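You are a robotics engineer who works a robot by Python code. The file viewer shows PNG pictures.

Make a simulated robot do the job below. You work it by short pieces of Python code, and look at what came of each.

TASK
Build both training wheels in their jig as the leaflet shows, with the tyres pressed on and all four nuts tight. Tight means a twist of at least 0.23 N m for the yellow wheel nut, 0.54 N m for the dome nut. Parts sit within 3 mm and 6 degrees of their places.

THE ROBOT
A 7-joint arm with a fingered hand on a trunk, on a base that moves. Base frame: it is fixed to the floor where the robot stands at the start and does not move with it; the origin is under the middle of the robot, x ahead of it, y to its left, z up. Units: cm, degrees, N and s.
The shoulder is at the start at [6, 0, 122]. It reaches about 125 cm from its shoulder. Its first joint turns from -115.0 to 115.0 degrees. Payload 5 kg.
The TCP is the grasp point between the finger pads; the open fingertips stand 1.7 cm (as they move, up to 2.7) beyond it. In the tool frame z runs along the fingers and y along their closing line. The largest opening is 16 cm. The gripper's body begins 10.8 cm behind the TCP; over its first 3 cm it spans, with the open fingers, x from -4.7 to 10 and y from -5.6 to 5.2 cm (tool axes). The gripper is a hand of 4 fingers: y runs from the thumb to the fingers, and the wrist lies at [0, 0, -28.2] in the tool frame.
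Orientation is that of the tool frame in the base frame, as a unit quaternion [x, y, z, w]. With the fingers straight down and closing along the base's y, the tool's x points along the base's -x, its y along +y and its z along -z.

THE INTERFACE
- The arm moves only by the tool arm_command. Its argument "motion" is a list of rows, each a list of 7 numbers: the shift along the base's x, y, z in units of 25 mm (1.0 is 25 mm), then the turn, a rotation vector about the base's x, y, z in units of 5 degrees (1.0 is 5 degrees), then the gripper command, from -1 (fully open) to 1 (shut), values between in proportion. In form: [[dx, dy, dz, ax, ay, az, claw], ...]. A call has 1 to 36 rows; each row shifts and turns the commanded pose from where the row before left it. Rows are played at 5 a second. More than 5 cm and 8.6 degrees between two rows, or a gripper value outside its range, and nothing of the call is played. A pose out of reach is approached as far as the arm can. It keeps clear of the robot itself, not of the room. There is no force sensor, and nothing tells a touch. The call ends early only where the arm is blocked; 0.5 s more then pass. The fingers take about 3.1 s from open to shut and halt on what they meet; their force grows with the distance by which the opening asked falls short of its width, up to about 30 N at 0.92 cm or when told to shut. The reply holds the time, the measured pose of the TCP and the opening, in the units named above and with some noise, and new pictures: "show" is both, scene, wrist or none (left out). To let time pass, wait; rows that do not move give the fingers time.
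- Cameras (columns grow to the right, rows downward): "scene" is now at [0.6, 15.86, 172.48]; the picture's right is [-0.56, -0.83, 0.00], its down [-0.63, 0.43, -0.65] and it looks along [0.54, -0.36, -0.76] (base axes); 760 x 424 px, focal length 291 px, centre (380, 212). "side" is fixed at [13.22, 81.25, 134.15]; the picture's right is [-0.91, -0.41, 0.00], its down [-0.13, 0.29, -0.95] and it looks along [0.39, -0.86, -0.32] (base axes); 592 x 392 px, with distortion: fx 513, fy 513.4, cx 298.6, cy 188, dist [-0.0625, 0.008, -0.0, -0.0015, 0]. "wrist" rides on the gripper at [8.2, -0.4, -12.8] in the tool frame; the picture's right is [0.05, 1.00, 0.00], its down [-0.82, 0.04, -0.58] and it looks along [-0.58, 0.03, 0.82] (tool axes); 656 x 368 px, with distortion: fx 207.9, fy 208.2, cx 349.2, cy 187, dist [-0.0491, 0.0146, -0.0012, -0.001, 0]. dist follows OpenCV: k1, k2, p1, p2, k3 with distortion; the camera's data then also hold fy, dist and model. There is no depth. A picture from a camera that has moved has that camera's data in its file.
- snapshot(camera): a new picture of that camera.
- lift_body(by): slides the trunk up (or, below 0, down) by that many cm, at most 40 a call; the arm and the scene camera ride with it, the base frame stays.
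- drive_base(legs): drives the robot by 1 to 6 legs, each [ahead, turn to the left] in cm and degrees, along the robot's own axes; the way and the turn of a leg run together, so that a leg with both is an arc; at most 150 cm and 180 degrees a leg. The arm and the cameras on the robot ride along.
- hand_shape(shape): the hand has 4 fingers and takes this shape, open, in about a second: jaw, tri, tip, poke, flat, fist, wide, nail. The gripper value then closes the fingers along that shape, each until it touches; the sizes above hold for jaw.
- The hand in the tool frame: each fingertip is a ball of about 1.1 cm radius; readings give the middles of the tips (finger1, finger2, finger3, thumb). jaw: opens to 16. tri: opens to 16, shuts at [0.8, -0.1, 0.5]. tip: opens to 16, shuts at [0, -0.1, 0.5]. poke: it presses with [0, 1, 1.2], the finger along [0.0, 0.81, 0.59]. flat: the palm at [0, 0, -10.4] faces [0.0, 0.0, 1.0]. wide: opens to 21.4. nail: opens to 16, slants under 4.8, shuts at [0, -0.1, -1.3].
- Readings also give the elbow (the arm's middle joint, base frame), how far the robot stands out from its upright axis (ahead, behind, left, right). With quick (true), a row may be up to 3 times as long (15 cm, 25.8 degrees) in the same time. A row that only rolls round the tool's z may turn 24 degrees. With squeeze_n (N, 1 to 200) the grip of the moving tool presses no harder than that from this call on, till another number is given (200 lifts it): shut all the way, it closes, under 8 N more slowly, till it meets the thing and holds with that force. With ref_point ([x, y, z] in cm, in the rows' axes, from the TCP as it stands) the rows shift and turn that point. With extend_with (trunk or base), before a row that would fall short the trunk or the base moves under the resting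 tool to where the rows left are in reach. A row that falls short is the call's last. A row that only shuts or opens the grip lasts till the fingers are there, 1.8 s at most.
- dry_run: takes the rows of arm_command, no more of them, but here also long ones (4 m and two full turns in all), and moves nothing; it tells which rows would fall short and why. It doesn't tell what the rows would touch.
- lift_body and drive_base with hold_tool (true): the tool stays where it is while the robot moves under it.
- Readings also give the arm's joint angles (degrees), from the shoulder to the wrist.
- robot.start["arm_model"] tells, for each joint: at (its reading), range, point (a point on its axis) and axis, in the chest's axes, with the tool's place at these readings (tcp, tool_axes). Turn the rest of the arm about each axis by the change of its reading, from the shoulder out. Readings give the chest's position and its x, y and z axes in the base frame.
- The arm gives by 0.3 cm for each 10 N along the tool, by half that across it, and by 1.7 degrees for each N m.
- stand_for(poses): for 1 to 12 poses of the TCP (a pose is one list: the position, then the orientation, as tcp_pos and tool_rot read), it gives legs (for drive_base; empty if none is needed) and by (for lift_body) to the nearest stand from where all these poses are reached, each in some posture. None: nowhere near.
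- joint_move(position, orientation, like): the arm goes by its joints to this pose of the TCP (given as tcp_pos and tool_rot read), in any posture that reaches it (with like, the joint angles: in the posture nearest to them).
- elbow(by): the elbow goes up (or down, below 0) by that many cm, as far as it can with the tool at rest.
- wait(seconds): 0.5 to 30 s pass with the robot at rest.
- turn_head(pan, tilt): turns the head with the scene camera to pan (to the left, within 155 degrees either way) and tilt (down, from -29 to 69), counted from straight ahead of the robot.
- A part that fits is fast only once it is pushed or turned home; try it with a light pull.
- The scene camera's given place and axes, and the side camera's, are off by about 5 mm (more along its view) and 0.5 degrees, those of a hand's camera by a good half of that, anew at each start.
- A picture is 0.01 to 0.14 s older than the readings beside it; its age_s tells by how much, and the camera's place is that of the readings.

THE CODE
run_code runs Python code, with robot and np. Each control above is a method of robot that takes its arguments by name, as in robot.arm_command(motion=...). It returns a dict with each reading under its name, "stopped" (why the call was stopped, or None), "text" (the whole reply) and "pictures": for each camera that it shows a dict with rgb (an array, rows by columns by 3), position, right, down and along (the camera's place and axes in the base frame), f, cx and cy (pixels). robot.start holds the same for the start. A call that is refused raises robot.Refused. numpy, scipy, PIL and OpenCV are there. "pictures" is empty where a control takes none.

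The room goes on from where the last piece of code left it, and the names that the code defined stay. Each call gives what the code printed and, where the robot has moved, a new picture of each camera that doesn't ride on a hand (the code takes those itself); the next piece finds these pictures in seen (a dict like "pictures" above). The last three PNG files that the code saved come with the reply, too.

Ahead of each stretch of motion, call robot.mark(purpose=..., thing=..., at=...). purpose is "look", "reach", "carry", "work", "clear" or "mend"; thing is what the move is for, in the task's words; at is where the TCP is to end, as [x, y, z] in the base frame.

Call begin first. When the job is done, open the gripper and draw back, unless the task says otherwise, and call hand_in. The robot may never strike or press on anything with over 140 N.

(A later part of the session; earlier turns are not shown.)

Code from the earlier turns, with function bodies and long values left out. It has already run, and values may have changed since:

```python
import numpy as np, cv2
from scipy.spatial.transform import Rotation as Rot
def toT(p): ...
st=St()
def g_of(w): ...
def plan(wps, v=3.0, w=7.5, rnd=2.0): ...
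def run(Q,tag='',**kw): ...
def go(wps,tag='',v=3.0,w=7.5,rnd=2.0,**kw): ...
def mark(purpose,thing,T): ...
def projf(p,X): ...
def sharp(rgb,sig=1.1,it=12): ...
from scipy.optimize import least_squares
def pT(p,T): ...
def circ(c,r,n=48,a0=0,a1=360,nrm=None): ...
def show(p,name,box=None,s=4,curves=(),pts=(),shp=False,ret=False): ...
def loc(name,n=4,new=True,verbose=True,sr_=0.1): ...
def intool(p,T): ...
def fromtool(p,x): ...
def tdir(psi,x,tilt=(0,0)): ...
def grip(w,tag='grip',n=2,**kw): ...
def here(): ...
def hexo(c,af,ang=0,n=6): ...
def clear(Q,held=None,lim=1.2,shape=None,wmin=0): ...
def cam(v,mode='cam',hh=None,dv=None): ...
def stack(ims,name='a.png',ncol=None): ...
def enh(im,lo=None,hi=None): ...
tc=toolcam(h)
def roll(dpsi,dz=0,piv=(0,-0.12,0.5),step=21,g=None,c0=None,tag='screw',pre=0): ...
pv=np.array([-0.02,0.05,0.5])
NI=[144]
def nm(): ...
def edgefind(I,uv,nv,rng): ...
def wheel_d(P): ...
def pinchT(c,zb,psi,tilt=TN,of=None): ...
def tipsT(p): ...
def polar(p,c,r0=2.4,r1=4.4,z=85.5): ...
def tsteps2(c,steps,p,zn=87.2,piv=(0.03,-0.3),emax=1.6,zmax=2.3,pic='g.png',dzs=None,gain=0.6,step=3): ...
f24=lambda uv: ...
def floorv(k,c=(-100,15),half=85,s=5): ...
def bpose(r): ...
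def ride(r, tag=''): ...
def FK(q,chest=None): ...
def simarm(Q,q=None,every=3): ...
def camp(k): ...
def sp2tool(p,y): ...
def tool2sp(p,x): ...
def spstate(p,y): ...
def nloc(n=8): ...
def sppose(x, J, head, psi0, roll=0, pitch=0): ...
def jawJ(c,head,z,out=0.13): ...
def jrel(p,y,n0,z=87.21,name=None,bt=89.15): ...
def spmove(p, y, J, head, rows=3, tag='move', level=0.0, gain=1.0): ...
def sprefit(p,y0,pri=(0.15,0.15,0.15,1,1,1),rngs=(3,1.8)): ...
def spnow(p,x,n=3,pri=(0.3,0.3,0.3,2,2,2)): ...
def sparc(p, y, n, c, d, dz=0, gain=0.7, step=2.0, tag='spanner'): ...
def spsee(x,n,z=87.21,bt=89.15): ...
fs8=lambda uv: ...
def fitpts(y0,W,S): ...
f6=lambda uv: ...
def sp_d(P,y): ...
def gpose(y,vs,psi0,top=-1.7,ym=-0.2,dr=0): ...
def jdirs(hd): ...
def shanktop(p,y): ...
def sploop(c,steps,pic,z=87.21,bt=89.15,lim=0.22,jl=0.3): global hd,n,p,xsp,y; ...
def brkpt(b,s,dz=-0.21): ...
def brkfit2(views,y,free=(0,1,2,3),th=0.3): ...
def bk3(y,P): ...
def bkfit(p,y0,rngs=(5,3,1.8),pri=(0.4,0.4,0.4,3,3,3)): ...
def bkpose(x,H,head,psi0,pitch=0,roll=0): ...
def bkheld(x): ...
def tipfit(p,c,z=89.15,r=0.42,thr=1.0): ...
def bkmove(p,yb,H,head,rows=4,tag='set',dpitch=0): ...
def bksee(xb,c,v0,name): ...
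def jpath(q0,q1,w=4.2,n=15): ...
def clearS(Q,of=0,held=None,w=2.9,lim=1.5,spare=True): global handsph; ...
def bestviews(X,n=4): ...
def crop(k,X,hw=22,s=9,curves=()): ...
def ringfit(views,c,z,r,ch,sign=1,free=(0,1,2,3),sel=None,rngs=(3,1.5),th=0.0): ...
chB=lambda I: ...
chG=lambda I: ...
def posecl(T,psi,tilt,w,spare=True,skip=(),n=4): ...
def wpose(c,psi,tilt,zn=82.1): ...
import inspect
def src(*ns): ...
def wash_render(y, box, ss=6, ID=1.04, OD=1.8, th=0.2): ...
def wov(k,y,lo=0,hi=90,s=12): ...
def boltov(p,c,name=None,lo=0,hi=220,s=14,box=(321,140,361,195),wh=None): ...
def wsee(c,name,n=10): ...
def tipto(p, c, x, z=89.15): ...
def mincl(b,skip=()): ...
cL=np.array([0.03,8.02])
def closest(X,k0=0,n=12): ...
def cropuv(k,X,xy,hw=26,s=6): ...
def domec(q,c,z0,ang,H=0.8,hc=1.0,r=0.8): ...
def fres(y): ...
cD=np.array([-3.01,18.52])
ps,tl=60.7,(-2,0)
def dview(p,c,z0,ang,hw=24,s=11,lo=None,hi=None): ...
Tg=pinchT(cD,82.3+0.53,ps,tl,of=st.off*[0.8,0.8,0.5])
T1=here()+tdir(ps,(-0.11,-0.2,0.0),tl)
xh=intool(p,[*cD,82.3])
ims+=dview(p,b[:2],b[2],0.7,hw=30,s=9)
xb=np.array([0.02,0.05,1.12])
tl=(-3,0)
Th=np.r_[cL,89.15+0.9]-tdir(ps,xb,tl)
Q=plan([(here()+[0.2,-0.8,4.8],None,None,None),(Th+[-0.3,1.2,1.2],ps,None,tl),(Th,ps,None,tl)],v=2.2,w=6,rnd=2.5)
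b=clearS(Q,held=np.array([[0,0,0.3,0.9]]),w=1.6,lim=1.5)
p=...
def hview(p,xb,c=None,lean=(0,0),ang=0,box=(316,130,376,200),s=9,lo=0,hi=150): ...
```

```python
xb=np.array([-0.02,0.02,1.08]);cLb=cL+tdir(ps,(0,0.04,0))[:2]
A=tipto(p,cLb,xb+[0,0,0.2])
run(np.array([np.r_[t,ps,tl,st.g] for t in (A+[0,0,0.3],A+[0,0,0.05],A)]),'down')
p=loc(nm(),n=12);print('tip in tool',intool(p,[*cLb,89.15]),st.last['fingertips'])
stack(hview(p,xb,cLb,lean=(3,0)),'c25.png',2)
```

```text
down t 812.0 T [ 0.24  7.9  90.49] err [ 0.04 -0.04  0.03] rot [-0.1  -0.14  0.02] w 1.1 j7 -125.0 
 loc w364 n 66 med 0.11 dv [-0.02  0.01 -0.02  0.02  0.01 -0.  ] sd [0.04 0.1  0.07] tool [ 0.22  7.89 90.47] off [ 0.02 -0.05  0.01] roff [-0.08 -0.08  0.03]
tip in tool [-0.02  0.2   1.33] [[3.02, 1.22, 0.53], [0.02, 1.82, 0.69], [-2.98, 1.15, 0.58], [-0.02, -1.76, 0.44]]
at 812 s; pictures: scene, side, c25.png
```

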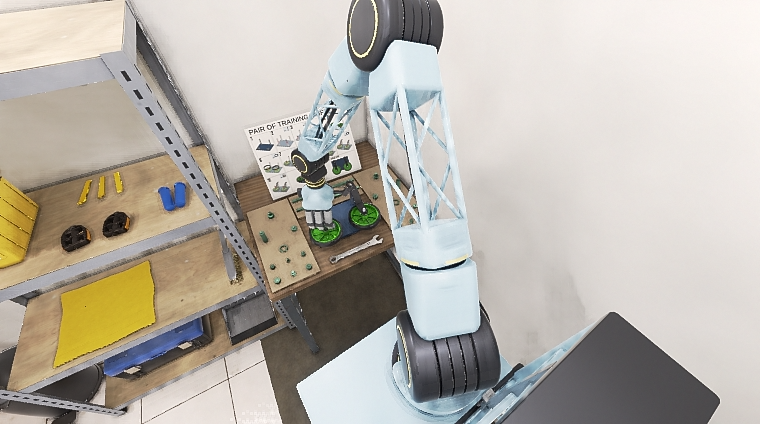

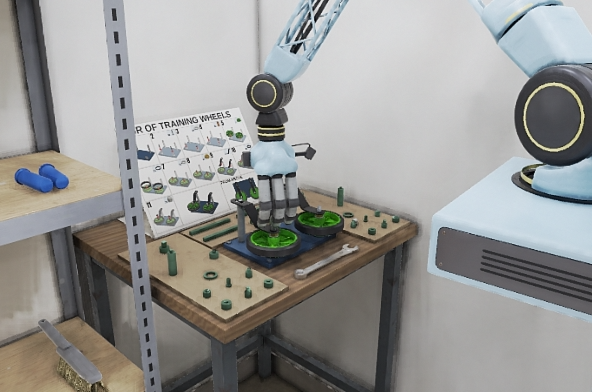

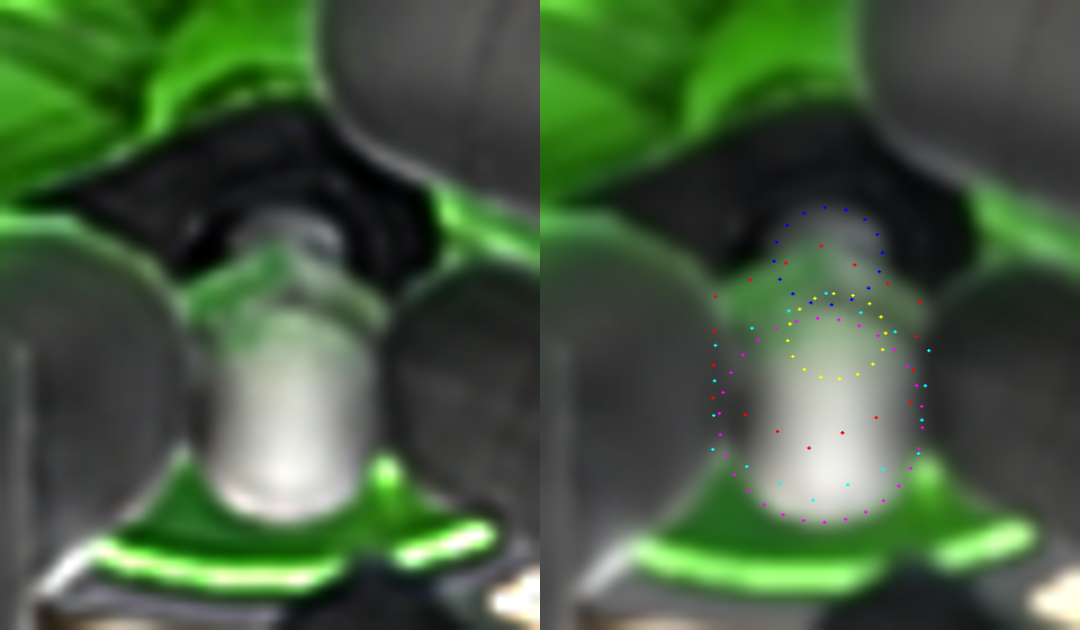

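```python
A=tipto(p,cLb,xb+[0,0.06,0.2]);B=A-[0,0,0.75]
run(np.array([np.r_[t,ps,tl,st.g] for t in (A,A+(B-A)*0.1,A+(B-A)*0.35,A+(B-A)*0.7,B)]),'on')
p=loc(nm(),n=12);print('tip in tool',intool(p,[*cLb,89.15]),st.last['fingertips'])
stack(hview(p,xb,cLb,lean=(3,0)),'c26.png',2)
```

```text
on t 813.5 T [ 0.17  8.22 89.68] err [0.08 0.22 0.02] rot [-0.1  -0.14  0.02] w 1.11 j7 -124.4 
 loc w365 n 63 med 0.12 dv [ 0.   -0.06  0.01  0.01 -0.01 -0.01] sd [0.04 0.09 0.07] tool [ 0.17  8.11 89.68] off [0.08 0.11 0.02] roff [-0.   -0.13  0.02]
tip in tool [0.15 0.1  0.53] [[3.02, 1.22, 0.53], [-0.06, 1.74, 0.61], [-2.98, 1.15, 0.58], [-0.02, -1.76, 0.44]]
at 813 s; pictures: scene, side, c26.png
```

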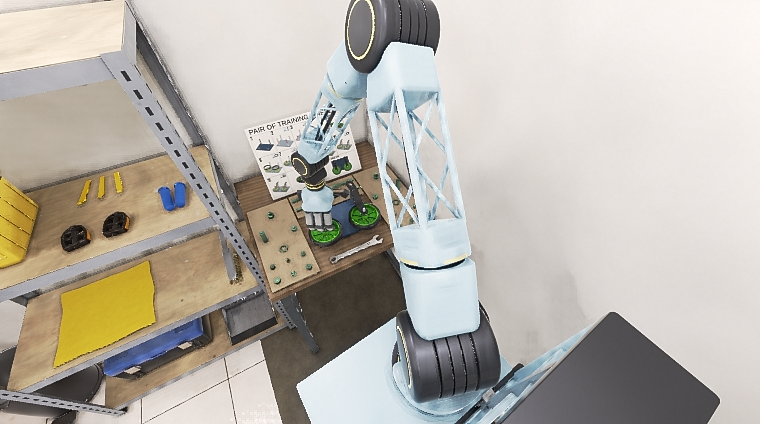

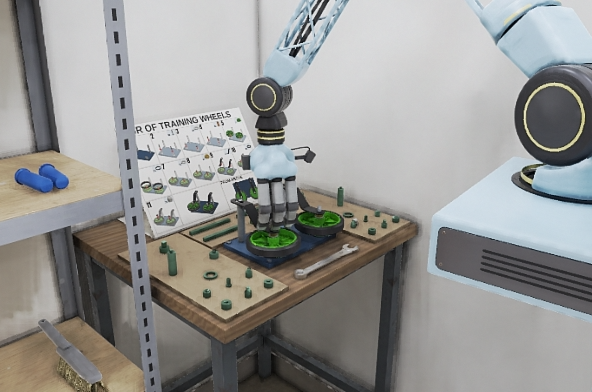

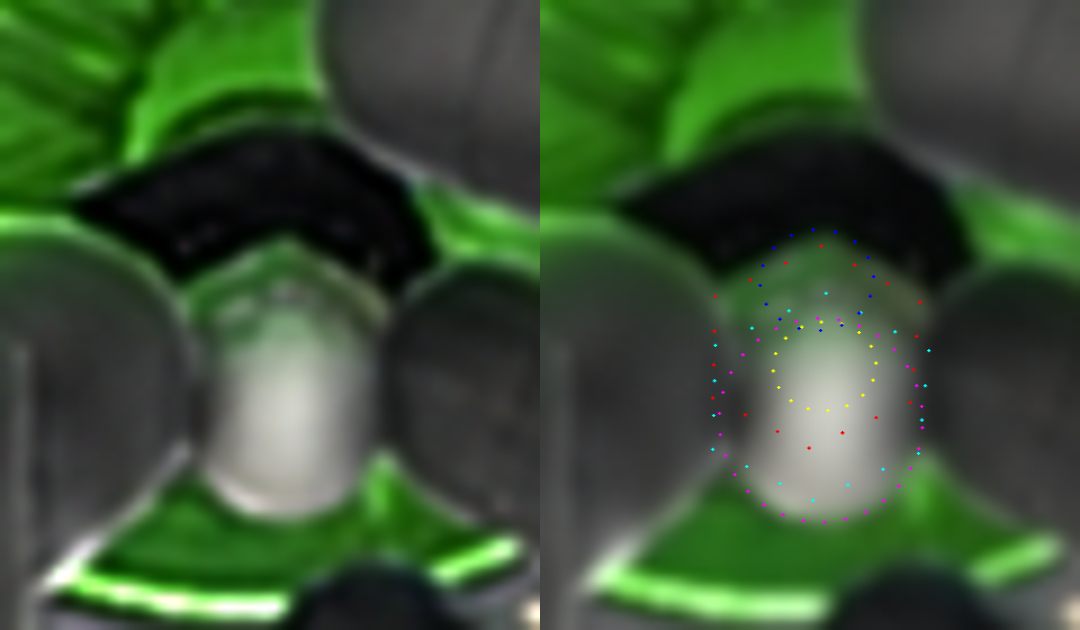

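```python
B=here()+tdir(ps,(0.1,0.04,0),tl)-[0,0,0.38]
run(np.array([np.r_[t,ps,tl,st.g] for t in (here()+(B-here())*0.5,B)]),'on')
p=loc(nm(),n=12);print('tip in tool',intool(p,[*cLb,89.15]),st.last['fingertips'],tipsT(p)[:,2],'bottom',fromtool(p,xb))
stack(hview(p,xb,cLb,lean=(3,0)),'c27.png',2)
```

```text
on t 814.3 T [ 0.09  8.11 89.53] err [0.09 0.18 0.25] rot [-0.02 -0.23  0.01] w 1.14 j7 -124.2 
 loc w366 n 58 med 0.11 dv [-0.03  0.06  0.02  0.04  0.02 -0.02] sd [0.04 0.11 0.07] tool [ 0.04  8.13 89.53] off [0.04 0.2  0.25] roff [-0.09 -0.14  0.01]
tip in tool [ 0.1  -0.02  0.38] [[3.02, 1.22, 0.53], [-0.06, 1.74, 0.61], [-2.98, 1.15, 0.58], [-0.02, -1.76, 0.44]] [89.06 89.01 89.01 89.  ] bottom [-0.01  8.18 88.45]
at 814 s; pictures: scene, side, c27.png
```

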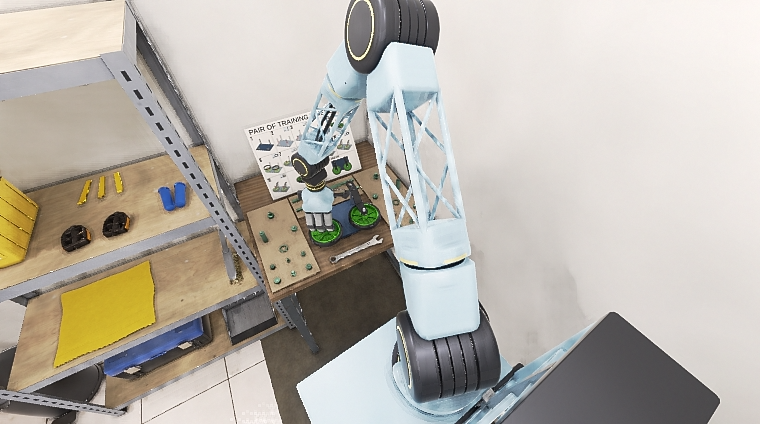

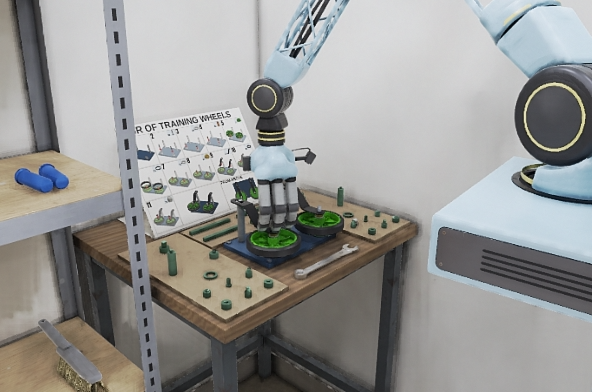

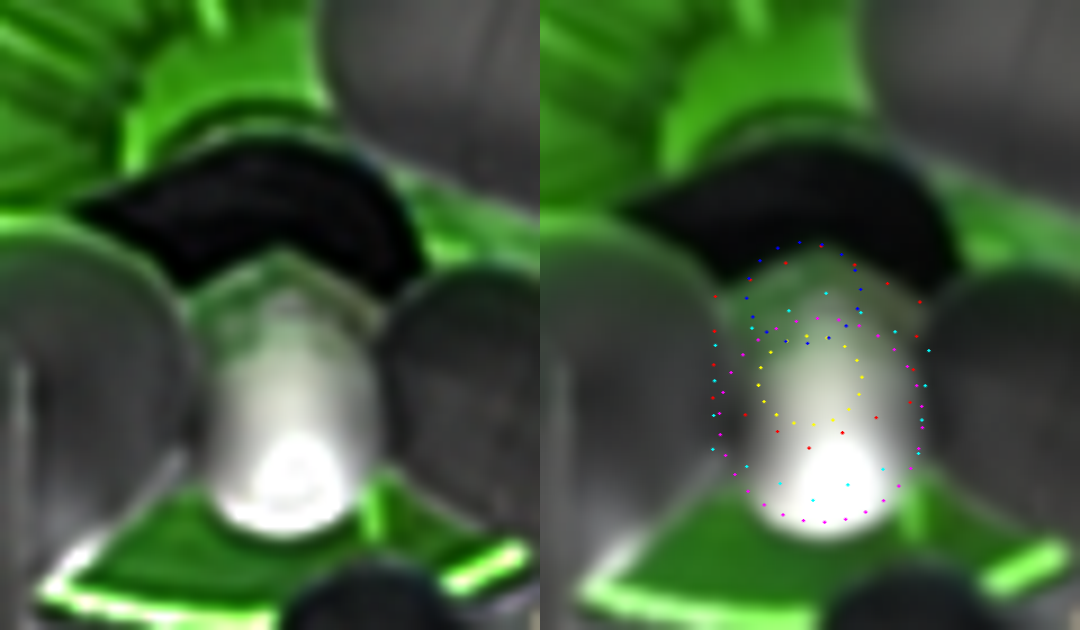

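```python
def dfit(p,c,z0,a0,free_xy=0.04,verbose=True):
    # dome nut on its bolt: base height, corner angle, axis, from the near lower edges and the far side of the dome
    I=np.asarray(p['rgb'],np.float32);G=np.ascontiguousarray(np.sqrt(I[...,1].clip(1))*14);Bm=np.ascontiguousarray(np.sqrt(I.min(2).clip(1))*14);C=toT(p['position']);tp=p['read']['fingertips']
    def hidden(uv):
        o=np.zeros(len(uv),bool)
        for t,r in zip(tp,(1,1,1,1.22)):
            t=np.array(t);d=np.linalg.norm(t-tc['position']);o|=np.linalg.norm(uv-projf(tc,t[None])[0],axis=1)<(r+0.05)*208/d
        return o
    def hexm(y):
        P=[];N=[]
        for k in range(6):
            a=np.radians(y[1]+30+60*k);n=np.array([np.cos(a),np.sin(a),0]);t=np.array([-n[1],n[0],0])
            for s in np.linspace(-0.38,0.38,9): P.append([y[2],y[3],y[0]]+n*0.85+t*s);N.append(n)
        return np.array(P),np.array(N)
    def dom(y):
        D=np.array([y[2],y[3],y[0]+1.08]);n=(C-D)/np.linalg.norm(C-D);up=np.array([0,0,1.])-n*n[2];up/=np.linalg.norm(up);s=np.cross(up,n);a=np.radians(np.linspace(-55,55,15))[:,None];N=np.cos(a)*up+np.sin(a)*s
        return D+0.81*N,N
    def one(y):
        for rng in(3,2,1.5):
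            P,N=hexm(y);uv=pT(p,P);tn=pT(p,P+0.03*np.cross([0,0,1],N))-uv;nv=np.c_[tn[:,1],-tn[:,0]];nv/=np.linalg.norm(nv,axis=1)[:,None];nv*=np.sign(((pT(p,P+0.03*N)-uv)*nv).sum(1))[:,None]
            d,ok=edgefind(G*1.6,uv,nv,rng);v=C-P;v[:,2]=0;ok&=((v*N).sum(1)/np.linalg.norm(v,axis=1)>0.25)&~hidden(uv);E=uv+nv*d[:,None]
            P2,N2=dom(y);u2=pT(p,P2);n2=pT(p,P2+0.03*N2)-u2;n2/=np.linalg.norm(n2,axis=1)[:,None];d2,ok2=edgefind(Bm,u2,n2,rng);ok2&=~hidden(u2);E2=u2+n2*d2[:,None]
            so=least_squares(lambda y:np.r_[((pT(p,hexm(y)[0])-E)*nv).sum(1)[ok],((pT(p,dom(y)[0])-E2)*n2).sum(1)[ok2],(y[2:]-np.array(c[:2]))/free_xy*0.3,(y[1]-a0)/300],y,loss='cauchy',f_scale=0.4,x_scale=[.03,2,.02,.02]);y=so.x
        return y,(abs(so.fun)<0.4).sum()-so.cost,ok.sum(),ok2.sum()
    y,sc,n1,n2=max((one(np.array([z0,a0+da,c[0],c[1]],float)) for da in(0,-20,20)),key=lambda a:a[1])
    if verbose: print('   nut base %.2f ang %.1f (hand %+.1f) axis'%(y[0],y[1]%60,(y[1]-p.get('psi',st.psi)+30)%60-30),y[2:],'in tool',intool(p,[y[2],y[3],y[0]+0.7]),'n',n1,n2)
    return y
def dchk(c,z0,n=8):
    p=loc(nm(),n=n,verbose=False);p['psi']=st.psi;t=st.last['fingertips'];e=np.degrees((p['R']*st.R.inv()).as_rotvec())[2];er=np.degrees((Rot.from_quat(st.last['tool_rot'])*st.R.inv()).as_rotvec())[2]
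    print('w%d psi %.0f'%(NI[0],st.psi),'tool',toT(p['P']),'off',st.off,'roll cam %.2f read %.2f'%(e,er),'f2',t[1],'th',t[3]);p['roll']=e
    y=dfit(p,c,z0,st.psi);uv=pT(p,[y[2],y[3],y[0]+0.8])[0].astype(int);bx=(uv[0]-24,uv[1]-24,uv[0]+24,uv[1]+24)
    im=show(dict(p,rgb=enh(p['rgb'],0,170)),'',bx,s=7,ret=True,shp=True,curves=domec(p,y[2:],y[0],y[1],0.8,1.08,0.81)[::2]);return p,y,im
p['psi']=ps;y=dfit(p,cL,88.5,ps)
mark('work','dome nut (left wheel)',here())
run(roll(-70,-0.03,pv,step=9),'screw',squeeze_n=20)
p,y,im=dchk(cL,88.5);stack([im],'c28.png')
```

```text
nut base 89.51 ang 1.1 (hand +0.4) axis [-0.25  7.63] in tool [ 0.58  0.04 -0.68] n 17 15
screw t 816.5 T [-0.08  8.09 89.36] err [0.01 0.17 0.11] rot [-0.05  0.03 -0.2 ] w 1.03 j7 -74.7 
w367 psi -9 tool [-0.01  7.96 89.47] off [0.07 0.05 0.22] roll cam -0.01 read -0.20 f2 [-0.06, 1.74, 0.61] th [-0.02, -1.76, 0.44]
   nut base 89.41 ang 55.5 (hand +4.8) axis [-0.53  8.05] in tool [ 0.53  0.04 -0.64] n 17 15
at 817 s; pictures: scene, side, c28.png
```

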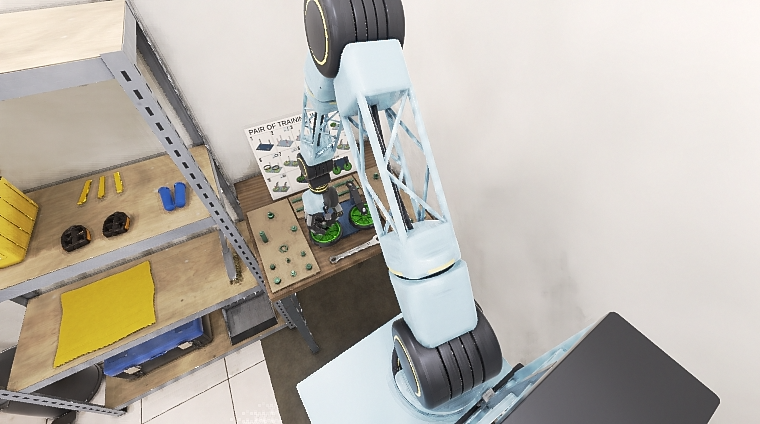

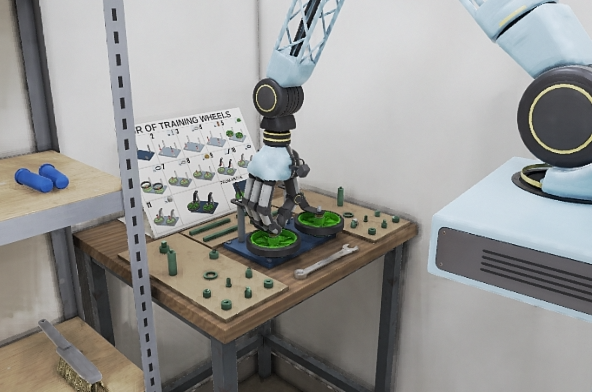

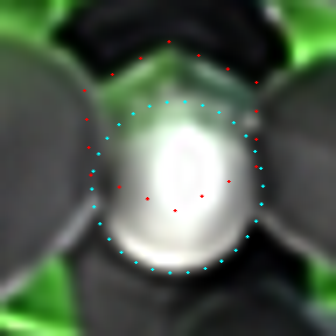

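```python
s_=inspect.getsource(dfit)
s_=s_.replace("D=np.array([y[2],y[3],y[0]+1.08])","D=np.array([y[2],y[3],y[0]+y[4]])")
s_=s_.replace("so=least_squares(lambda y:np.r_[((pT(p,hexm(y)[0])-E)*nv).sum(1)[ok],((pT(p,dom(y)[0])-E2)*n2).sum(1)[ok2],(y[2:]-np.array(c[:2]))/free_xy*0.3,(y[1]-a0)/300],y,loss='cauchy',f_scale=0.4,x_scale=[.03,2,.02,.02]);y=so.x",
 "rb=lambda r:np.sign(r)*0.4*np.sqrt(np.log1p((r/0.4)**2));so=least_squares(lambda y:np.r_[rb(((pT(p,hexm(y)[0])-E)*nv).sum(1)[ok]),rb(((pT(p,dom(y)[0])-E2)*n2).sum(1)[ok2]),(y[2:4]-np.array(c[:2]))/free_xy*0.3,(y[1]-a0)/300,(y[4]-1.18)/0.3],y,x_scale=[.03,2,.02,.02,.03]);y=so.x")
s_=s_.replace("np.array([z0,a0+da,c[0],c[1]],float)","np.array([z0,a0+da,c[0],c[1],1.18],float)").replace("y[2:],'in tool'","y[2:4],'hc %.2f'%y[4],'in tool'").replace("(abs(so.fun)<0.4)","(abs(so.fun)<0.33)")
DSRC=s_;exec(s_)
def dchk(c,z0,n=8):
    p=loc(nm(),n=n,verbose=False);p['psi']=st.psi;t=st.last['fingertips'];e=np.degrees((p['R']*st.R.inv()).as_rotvec())[2];er=np.degrees((Rot.from_quat(st.last['tool_rot'])*st.R.inv()).as_rotvec())[2]
    print('w%d psi %.0f'%(NI[0],st.psi),'tool',toT(p['P']),'off',st.off,'roll cam %.2f read %.2f'%(e,er),'f2',t[1],'th',t[3]);p['roll']=e
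    y=dfit(p,c,z0,st.psi);uv=pT(p,[y[2],y[3],y[0]+0.8])[0].astype(int);bx=(uv[0]-24,uv[1]-24,uv[0]+24,uv[1]+24)
    im=show(dict(p,rgb=enh(p['rgb'],0,170)),'',bx,s=7,ret=True,shp=True,curves=domec(p,y[2:4],y[0],y[1],0.8,y[4],0.81)[::2]);return p,y,im
for k,a in(('w366',60.7),('w367',-9.3)):
    q=camp(k);q['psi']=a;dfit(q,cL,88.5,a)
ims=[]
for d in(-140,-150):
    run(roll(d,0.15*d/360,pv,step=12),'screw',squeeze_n=20)
    p,y,im=dchk(cL,88.45);ims.append(im)
    if abs(p['roll'])>0.7 or abs(intool(p,[*cL,89])[0])>0.3: break
stack(ims,'c29.png')
```

```text
nut base 88.64 ang 1.2 (hand +0.5) axis [-0.09  8.04] hc 1.35 in tool [0.14 0.06 0.19] n 18 14
   nut base 88.38 ang 58.6 (hand +7.9) axis [0.   8.04] hc 1.39 in tool [-0.    0.06  0.4 ] n 17 15
screw t 819.5 T [-0.08  8.1  89.46] err [-0.01  0.04  0.27] rot [ 0.23  0.07 -0.35] w 1.03 j7 29.7 
  ELBOW [-24.74  20.95 155.48]
w368 psi -149 tool [-0.03  8.06 89.43] off [0.04 0.   0.23] roll cam -0.31 read -0.35 f2 [-0.06, 1.74, 0.61] th [-0.02, -1.76, 0.44]
   nut base 88.43 ang 40.1 (hand +9.4) axis [0.03 8.06] hc 1.36 in tool [0.05 0.02 0.29] n 16 15
screw t 822.8 T [-0.06  7.91 89.42] err [-0.07 -0.02  0.29] rot [-0.26 -0.12 -0.09] w 0.99 j7 157.9 
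  ELBOW [-25.    34.08 144.83]
w369 psi -299 tool [-0.02  7.97 89.45] off [-0.03  0.03  0.32] roll cam -0.06 read -0.09 f2 [0.02, 1.65, 0.63] th [0.05, -1.62, 0.33]
   nut base 88.41 ang 16.1 (hand +15.4) axis [-0.05  8.03] hc 1.36 in tool [-0.04  0.04  0.34] n 14 14
at 823 s; pictures: scene, side, c29.png
```

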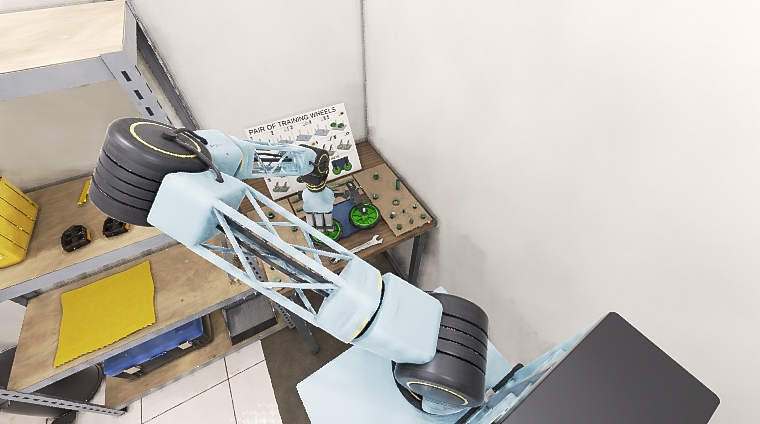

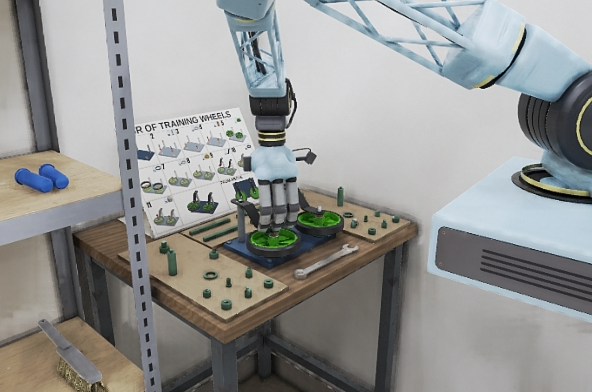

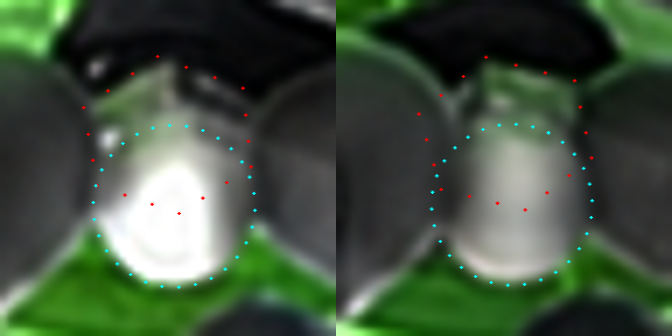

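```python
for k in('w364','w365'):
    q=camp(k);q['psi']=60.7;b=fromtool(q,xb);print(b);dfit(q,b[:2],b[2],60.7)
pe=np.array([0,0.03,0.5])
def drewind(ps,zc,c,tilt=(-1,0),w=2.8,off=(0,0,0)):
    # open, wind back by pure roll, ending with the finger centres' level at zc
    g=g_of(w);q0=np.r_[here(),st.psi,st.tilt,g];n=int(np.ceil(abs(ps-st.psi)/22))+1;sp=np.ones(n);sp[0]=sp[-1]=0.5;t=np.cumsum(sp)/sp.sum()
    c1=here()+tdir(st.psi,pe,st.tilt);c0=np.r_[c[:2],zc]-off;Q=[q0]
    for a in t:
        tt=st.tilt+(np.array(tilt)-st.tilt)*a;s=st.psi+(ps-st.psi)*a;Q.append(np.r_[c1+(c0-c1)*min(1,2*a)-tdir(s,pe,tt),s,tt,g])
    return np.array(Q)
Q=drewind(76,88.95,cL,tilt=st.tilt,off=(0.0,0.04,0))
Q=np.vstack([Q[:1],Q]);print(len(Q));clear(Q,lim=0.5)
run(Q,'rewind');p,y,im=dchk(cL,88.4,n=12);stack([im]+dview(p,y[2:4],y[0],y[1],s=7),'c30.png')
```

```text
[ 0.17  7.94 89.4 ]
   nut base 89.20 ang 3.4 (hand +2.7) axis [0.15 7.93] hc 1.38 in tool [0.   0.06 0.58] n 15 14
[ 0.12  8.16 88.6 ]
   nut base 88.36 ang 0.5 (hand -0.2) axis [0.08 8.15] hc 1.40 in tool [0.01 0.07 0.62] n 18 13
21
  clear: {'boltL': (-0.08, '0%', [0.0, 1.0, 1.0]), 'ynutL': (0.32, '0%', [0.0, -2.0, 0.0]), 'brkLj': (-0.13, '4%', [0.0, -3.0, 0.0])}
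rewind t 828.5 T [ 0.02  8.08 89.68] err [-0.06  0.11  0.23] rot [-0.03  0.03  0.16] w 2.74 j7 -136.9 
w370 psi 76 tool [ 0.09  8.06 89.72] off [0.   0.1  0.27] roll cam 0.26 read 0.16 f2 [0.01, 2.52, 0.76] th [-0.02, -2.83, 0.48]
   nut base 88.33 ang 18.7 (hand +2.7) axis [-0.04  8.  ] hc 1.39 in tool [0.09 0.07 0.69] n 18 15
at 828 s; pictures: scene, side, c30.png
```

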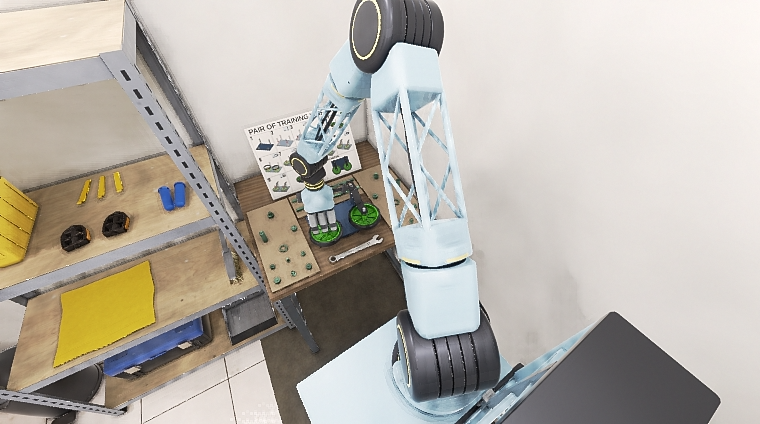

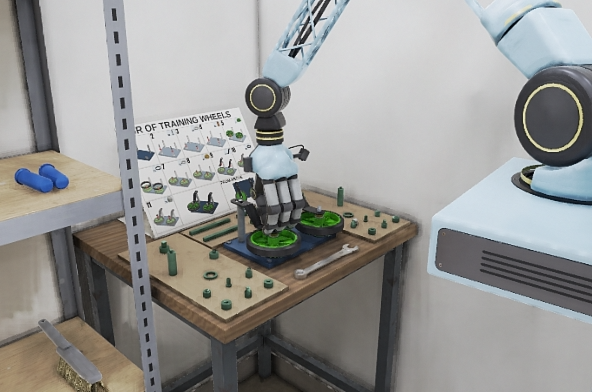

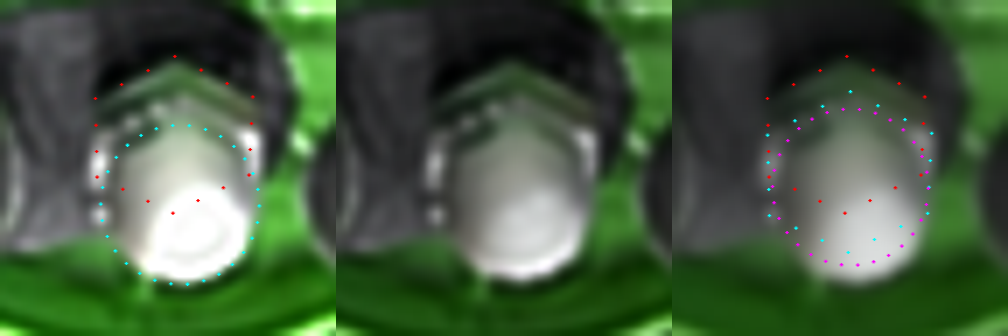

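```python
def vprof2(k,c,psi):
    # picture resampled on the vertical plane through the bolt that faces the camera: rows = height
    q=camp(k);C=toT(q['position']);d=C[:2]-c;d/=np.linalg.norm(d);s=np.array([-d[1],d[0]])
    zs=np.arange(91.8,84.5,-0.02);ss=np.arange(-1.8,1.8,0.02);P=np.array([[[c[0]+a*s[0],c[1]+a*s[1],z] for a in ss] for z in zs]);uv=pT(q,P.reshape(-1,3)).reshape(len(zs),len(ss),2).astype(np.float32)
    im=cv2.remap(enh(sharp(q['rgb']),0,170),uv[...,0],uv[...,1],cv2.INTER_CUBIC).copy()
    for z in np.arange(85,92,0.5):
        j=int(round((91.8-z)/0.02));im[j,:12 if z%1 else 25]=255;im[j,85:95]=(255,0,0)
        if z%1==0: cv2.putText(im,'%d'%z,(2,j-2),0,0.35,(255,255,255),1)
    cv2.putText(im,k,(130,12),0,0.45,(255,255,255),1);return cv2.resize(im,None,fx=1.25,fy=1.8,interpolation=cv2.INTER_CUBIC)
stack([vprof2(k,cL,0) for k in('w365','w366','w367','w368','w369','w370')],'c31.png')
```

```text
at 828 s; pictures: c31.png
```

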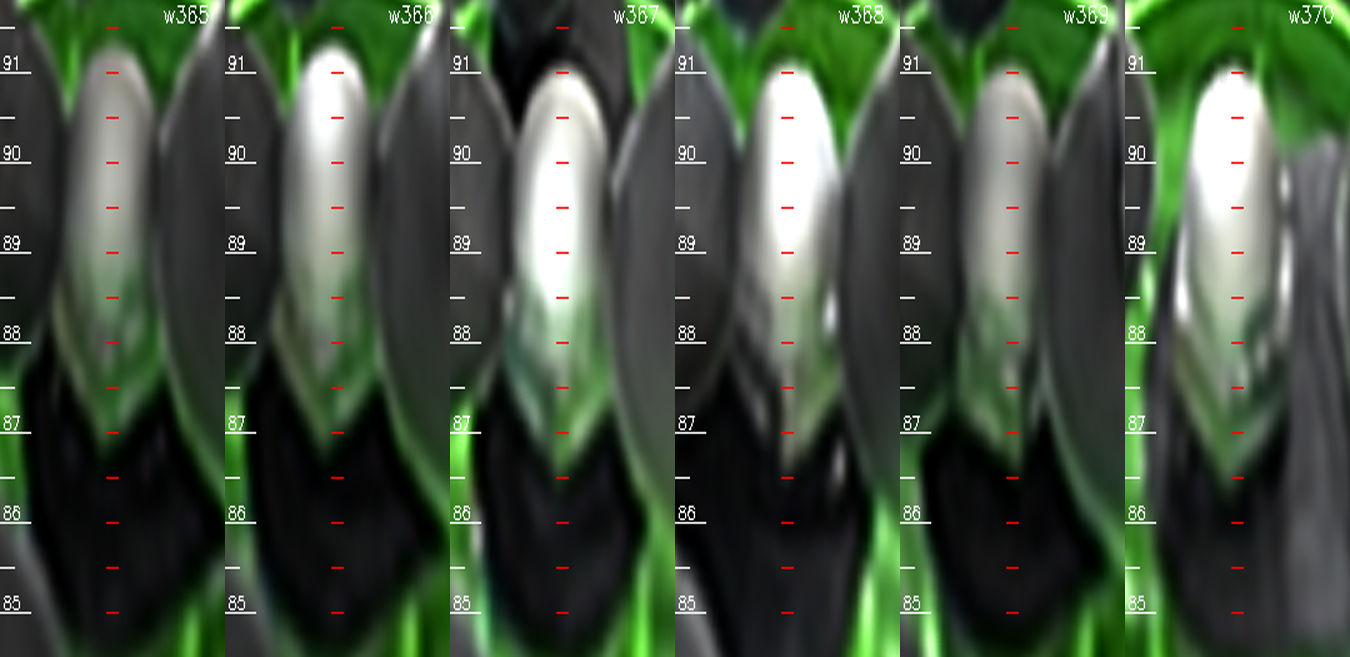

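```python
def dstroke(d,c,zc,step=12,sq=18,dz=-0.05,w=0.95,off=(0,0.04,0),tilt=None):
    # close on the nut at finger level zc (commanded), then roll by d
    g=g_of(w);tl_=st.tilt if tilt is None else np.array(tilt,float);c0=np.r_[c[:2],zc]-off;Q=[]
    if st.g<g-0.02:
        q=np.r_[c0-tdir(st.psi,pe,tl_),st.psi,tl_,st.g];q2=q.copy();q2[6]=g;q[6]=(g+st.g)/2;Q=[q,q2,q2]
    else: c0=here()+tdir(st.psi,pe,st.tilt)
    n=int(np.ceil(abs(d)/step))+1;sp=np.ones(n);sp[0]=sp[-1]=0.5;t=np.cumsum(sp)/sp.sum()
    Q+=[np.r_[c0+[0,0,dz*a]-tdir(st.psi+d*a,pe,tl_),st.psi+d*a,tl_,g] for a in t]
    return run(np.array(Q),'screw',squeeze_n=sq)
dstroke(-370,cL,88.78,tilt=(-1.5,0))
p,y,im=dchk(cL,88.2,n=10);stack([im,vprof2('w%d'%NI[0],cL,0)],'c32.png')
```

```text
screw t 836.6 T [ 0.04  8.17 89.51] err [-0.03  0.21  0.28] rot [ 0.01 -0.18 -0.09] w 1.08 j7 153.1 
  ELBOW [-24.98  34.03 145.98]
w371 psi -294 tool [ 0.05  8.08 89.48] off [-0.02  0.11  0.25] roll cam 0.00 read -0.09 f2 [-0.07, 1.76, 0.71] th [0.02, -1.82, 0.39]
   nut base 88.15 ang 14.6 (hand +8.6) axis [-0.05  8.02] hc 1.37 in tool [0.09 0.05 0.63] n 18 14
at 837 s; pictures: scene, side, c32.png
```

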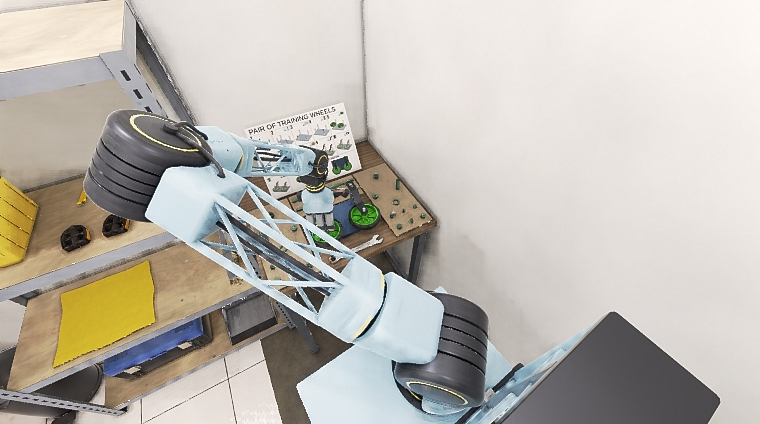

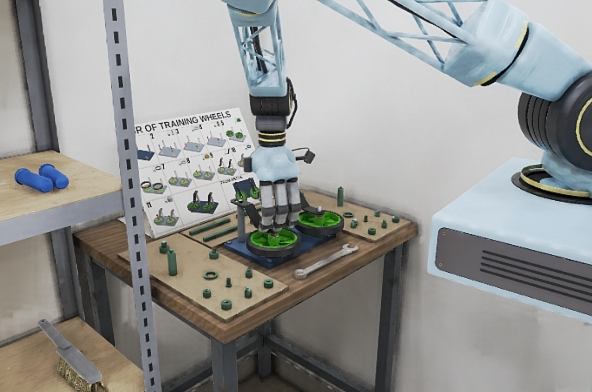

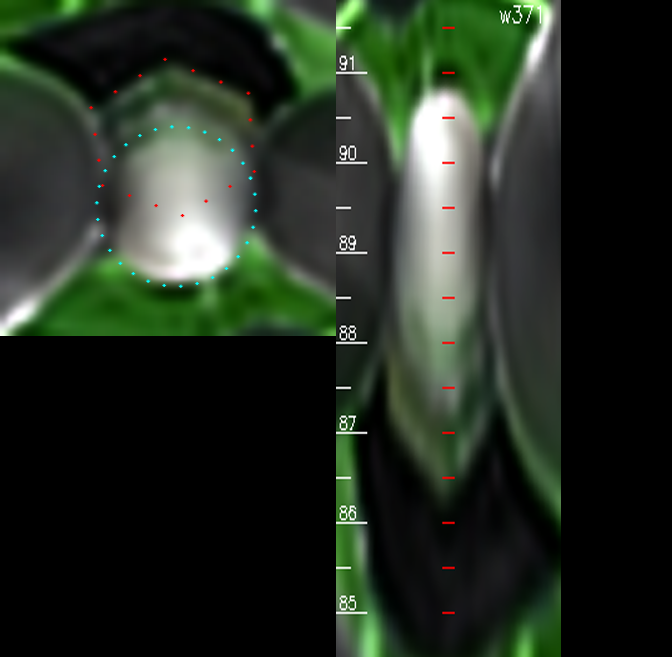

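```python
Q=drewind(70,88.7,cL,tilt=(-1,0),off=(0.0,0.08,0));run(np.vstack([Q[:1],Q]),'rewind')
p,y,im0=dchk(cL,88.15,n=8);k0='w%d'%NI[0]
dstroke(-364,cL,88.62,tilt=(-1,0),off=(0,0.08,0),dz=-0.03)
p,y,im=dchk(cL,88.0,n=10);stack([im0,im,vprof2(k0,cL,0),vprof2('w%d'%NI[0],cL,0)],'c33.png')
```

```text
rewind t 842.2 T [ 0.08  7.94 89.6 ] err [0.01 0.01 0.4 ] rot [-0.09 -0.05  0.11] w 2.8 j7 -132.1 
w372 psi 70 tool [ 0.05  8.   89.59] off [-0.02  0.08  0.39] roll cam 0.03 read 0.11 f2 [0.01, 2.48, 0.77] th [0.04, -2.73, 0.45]
   nut base 88.31 ang 10.5 (hand +0.5) axis [-0.05  8.03] hc 1.32 in tool [0.01 0.09 0.58] n 18 15
screw t 850.5 T [ 0.09  7.96 89.5 ] err [0.03 0.04 0.41] rot [-0.12 -0.03 -0.45] w 0.99 j7 153.1 
  ELBOW [-25.13  33.98 145.83]
w373 psi -294 tool [ 0.04  7.99 89.52] off [-0.03  0.07  0.43] roll cam -0.43 read -0.45 f2 [0.01, 1.82, 0.72] th [-0.04, -1.78, 0.38]
   nut base 88.02 ang 13.3 (hand +7.3) axis [-0.01  8.01] hc 1.38 in tool [-0.    0.04  0.79] n 18 15
at 851 s; pictures: scene, side, c33.png
```

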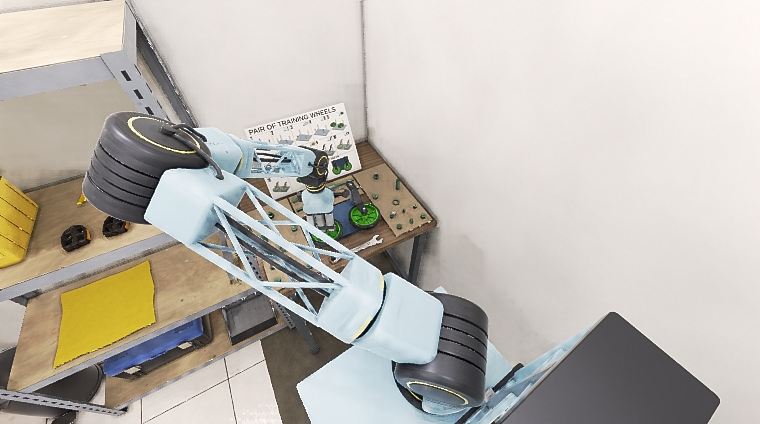

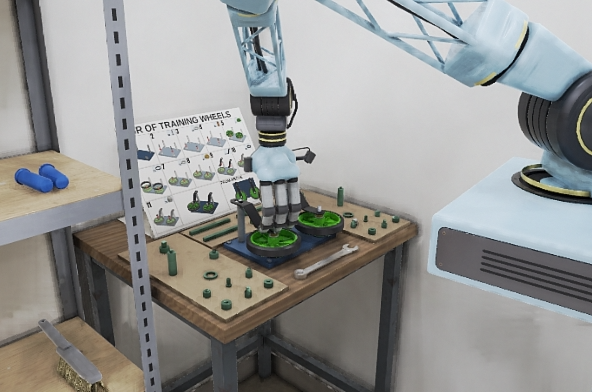

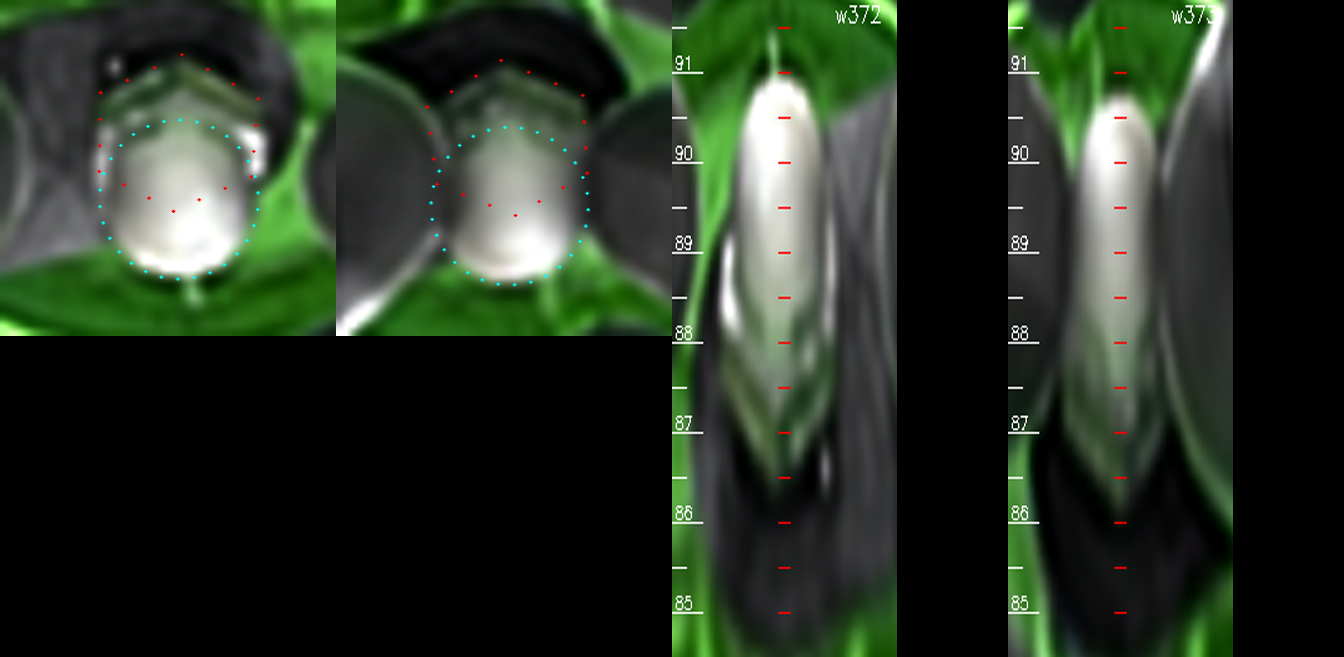

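```python
Q=drewind(69,89.2,cL,tilt=(-1,0),off=(0.0,0.06,0));Q[0,2]+=0.45;Q[1:6,2]=Q[-1,2];run(np.vstack([Q[:1],Q]),'rewind')
p,y,im0=dchk(cL,88.0,n=8);k0='w%d'%NI[0]
dstroke(-364,cL,89.1,tilt=(-1,0),off=(0,0.06,0),dz=-0.05)
p,y,im=dchk(cL,87.9,n=10);stack([im0,im,vprof2(k0,cL,0),vprof2('w%d'%NI[0],cL,0)],'c34.png')
```

```text
Traceback (most recent call last):
  File "code432", line 1, in <module>
    Q=drewind(69,89.2,cL,tilt=(-1,0),off=(0.0,0.06,0));Q[0,2]+=0.45;Q[1:6,2]=Q[-1,2];run(np.vstack([Q[:1],Q]),'rewind')
                                                                                     ~~~^^^^^^^^^^^^^^^^^^^^^^^^^^^^^^^
  File "code6", line 63, in run
    r=play(poses,tag,**kw); st.psi=Q[-1][3]; st.tilt=Q[-1][4:6].copy(); return r
  File "code6", line 26, in play
    r=robot.arm_command(motion=rows,**kw)
Refused: row 8 steps farther than a row can; nothing moved
at 851 s; pictures: scene, side
```

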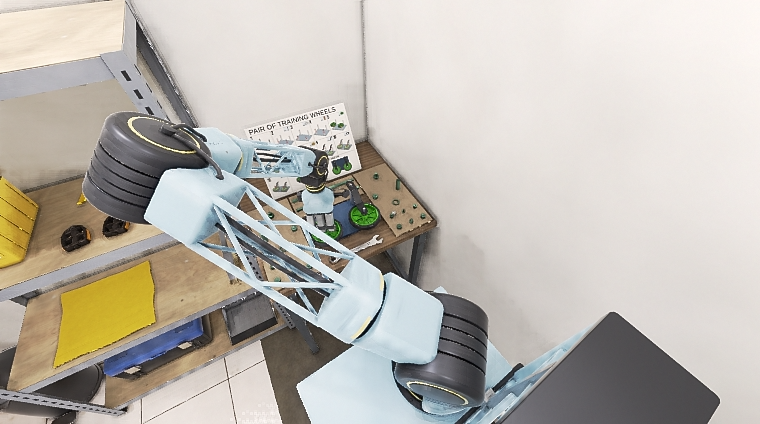

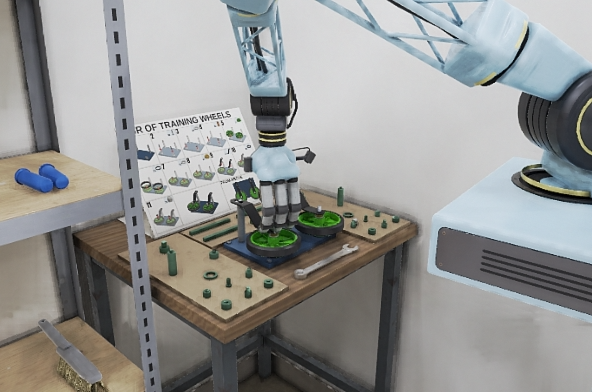

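```python
def drewind(ps,zc,c,w=2.8,off=(0,0,0)):
    # open while rising to the finger level zc, then wind back by pure roll
    g=g_of(w);tt=st.tilt;n=int(np.ceil(abs(ps-st.psi)/22))+1;sp=np.ones(n);sp[0]=sp[-1]=0.5;t=np.cumsum(sp)/sp.sum()
    c1=here()+tdir(st.psi,pe,tt);c0=np.r_[c[:2],zc]-off
    Q=[np.r_[here(),st.psi,tt,g],np.r_[c0-tdir(st.psi,pe,tt),st.psi,tt,g]]
    for a in t:
        s=st.psi+(ps-st.psi)*a;Q.append(np.r_[c0-tdir(s,pe,tt),s,tt,g])
    return np.array(Q)
run(drewind(69,89.2,cL,off=(0.0,0.06,0)),'rewind')
p,y,im0=dchk(cL,88.0,n=8);k0='w%d'%NI[0]
dstroke(-364,cL,89.1,tilt=(-1,0),off=(0,0.06,0),dz=-0.05)
p,y,im=dchk(cL,87.9,n=10);stack([im0,im,vprof2(k0,cL,0),vprof2('w%d'%NI[0],cL,0)],'c34.png')
```

```text
rewind t 856.1 T [ 0.17  8.15 90.06] err [0.1  0.2  0.36] rot [-0.1  -0.05 -0.17] w 2.85 j7 -131.3 
w374 psi 69 tool [ 0.1   8.17 90.07] off [0.04 0.22 0.37] roll cam -0.05 read -0.17 f2 [0.0, 2.5, 0.71] th [0.02, -2.65, 0.33]
   nut base 88.06 ang 17.1 (hand +8.1) axis [-0.05  8.02] hc 1.33 in tool [0.19 0.07 1.31] n 16 13
screw t 863.9 T [ 0.    8.17 90.  ] err [-0.06  0.22  0.45] rot [ 0.03 -0.04 -0.33] w 0.96 j7 154.2 
  ELBOW [-25.78  34.42 146.12]
w375 psi -295 tool [ 0.04  8.23 90.03] off [-0.02  0.29  0.48] roll cam -0.35 read -0.33 f2 [0.03, 1.68, 0.69] th [-0.02, -1.86, 0.49]
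   nut base 87.96 ang 26.1 (hand +21.1) axis [-0.04  8.03] hc 1.33 in tool [ 0.22 -0.04  1.37] n 17 12
at 864 s; pictures: scene, side, c34.png
```

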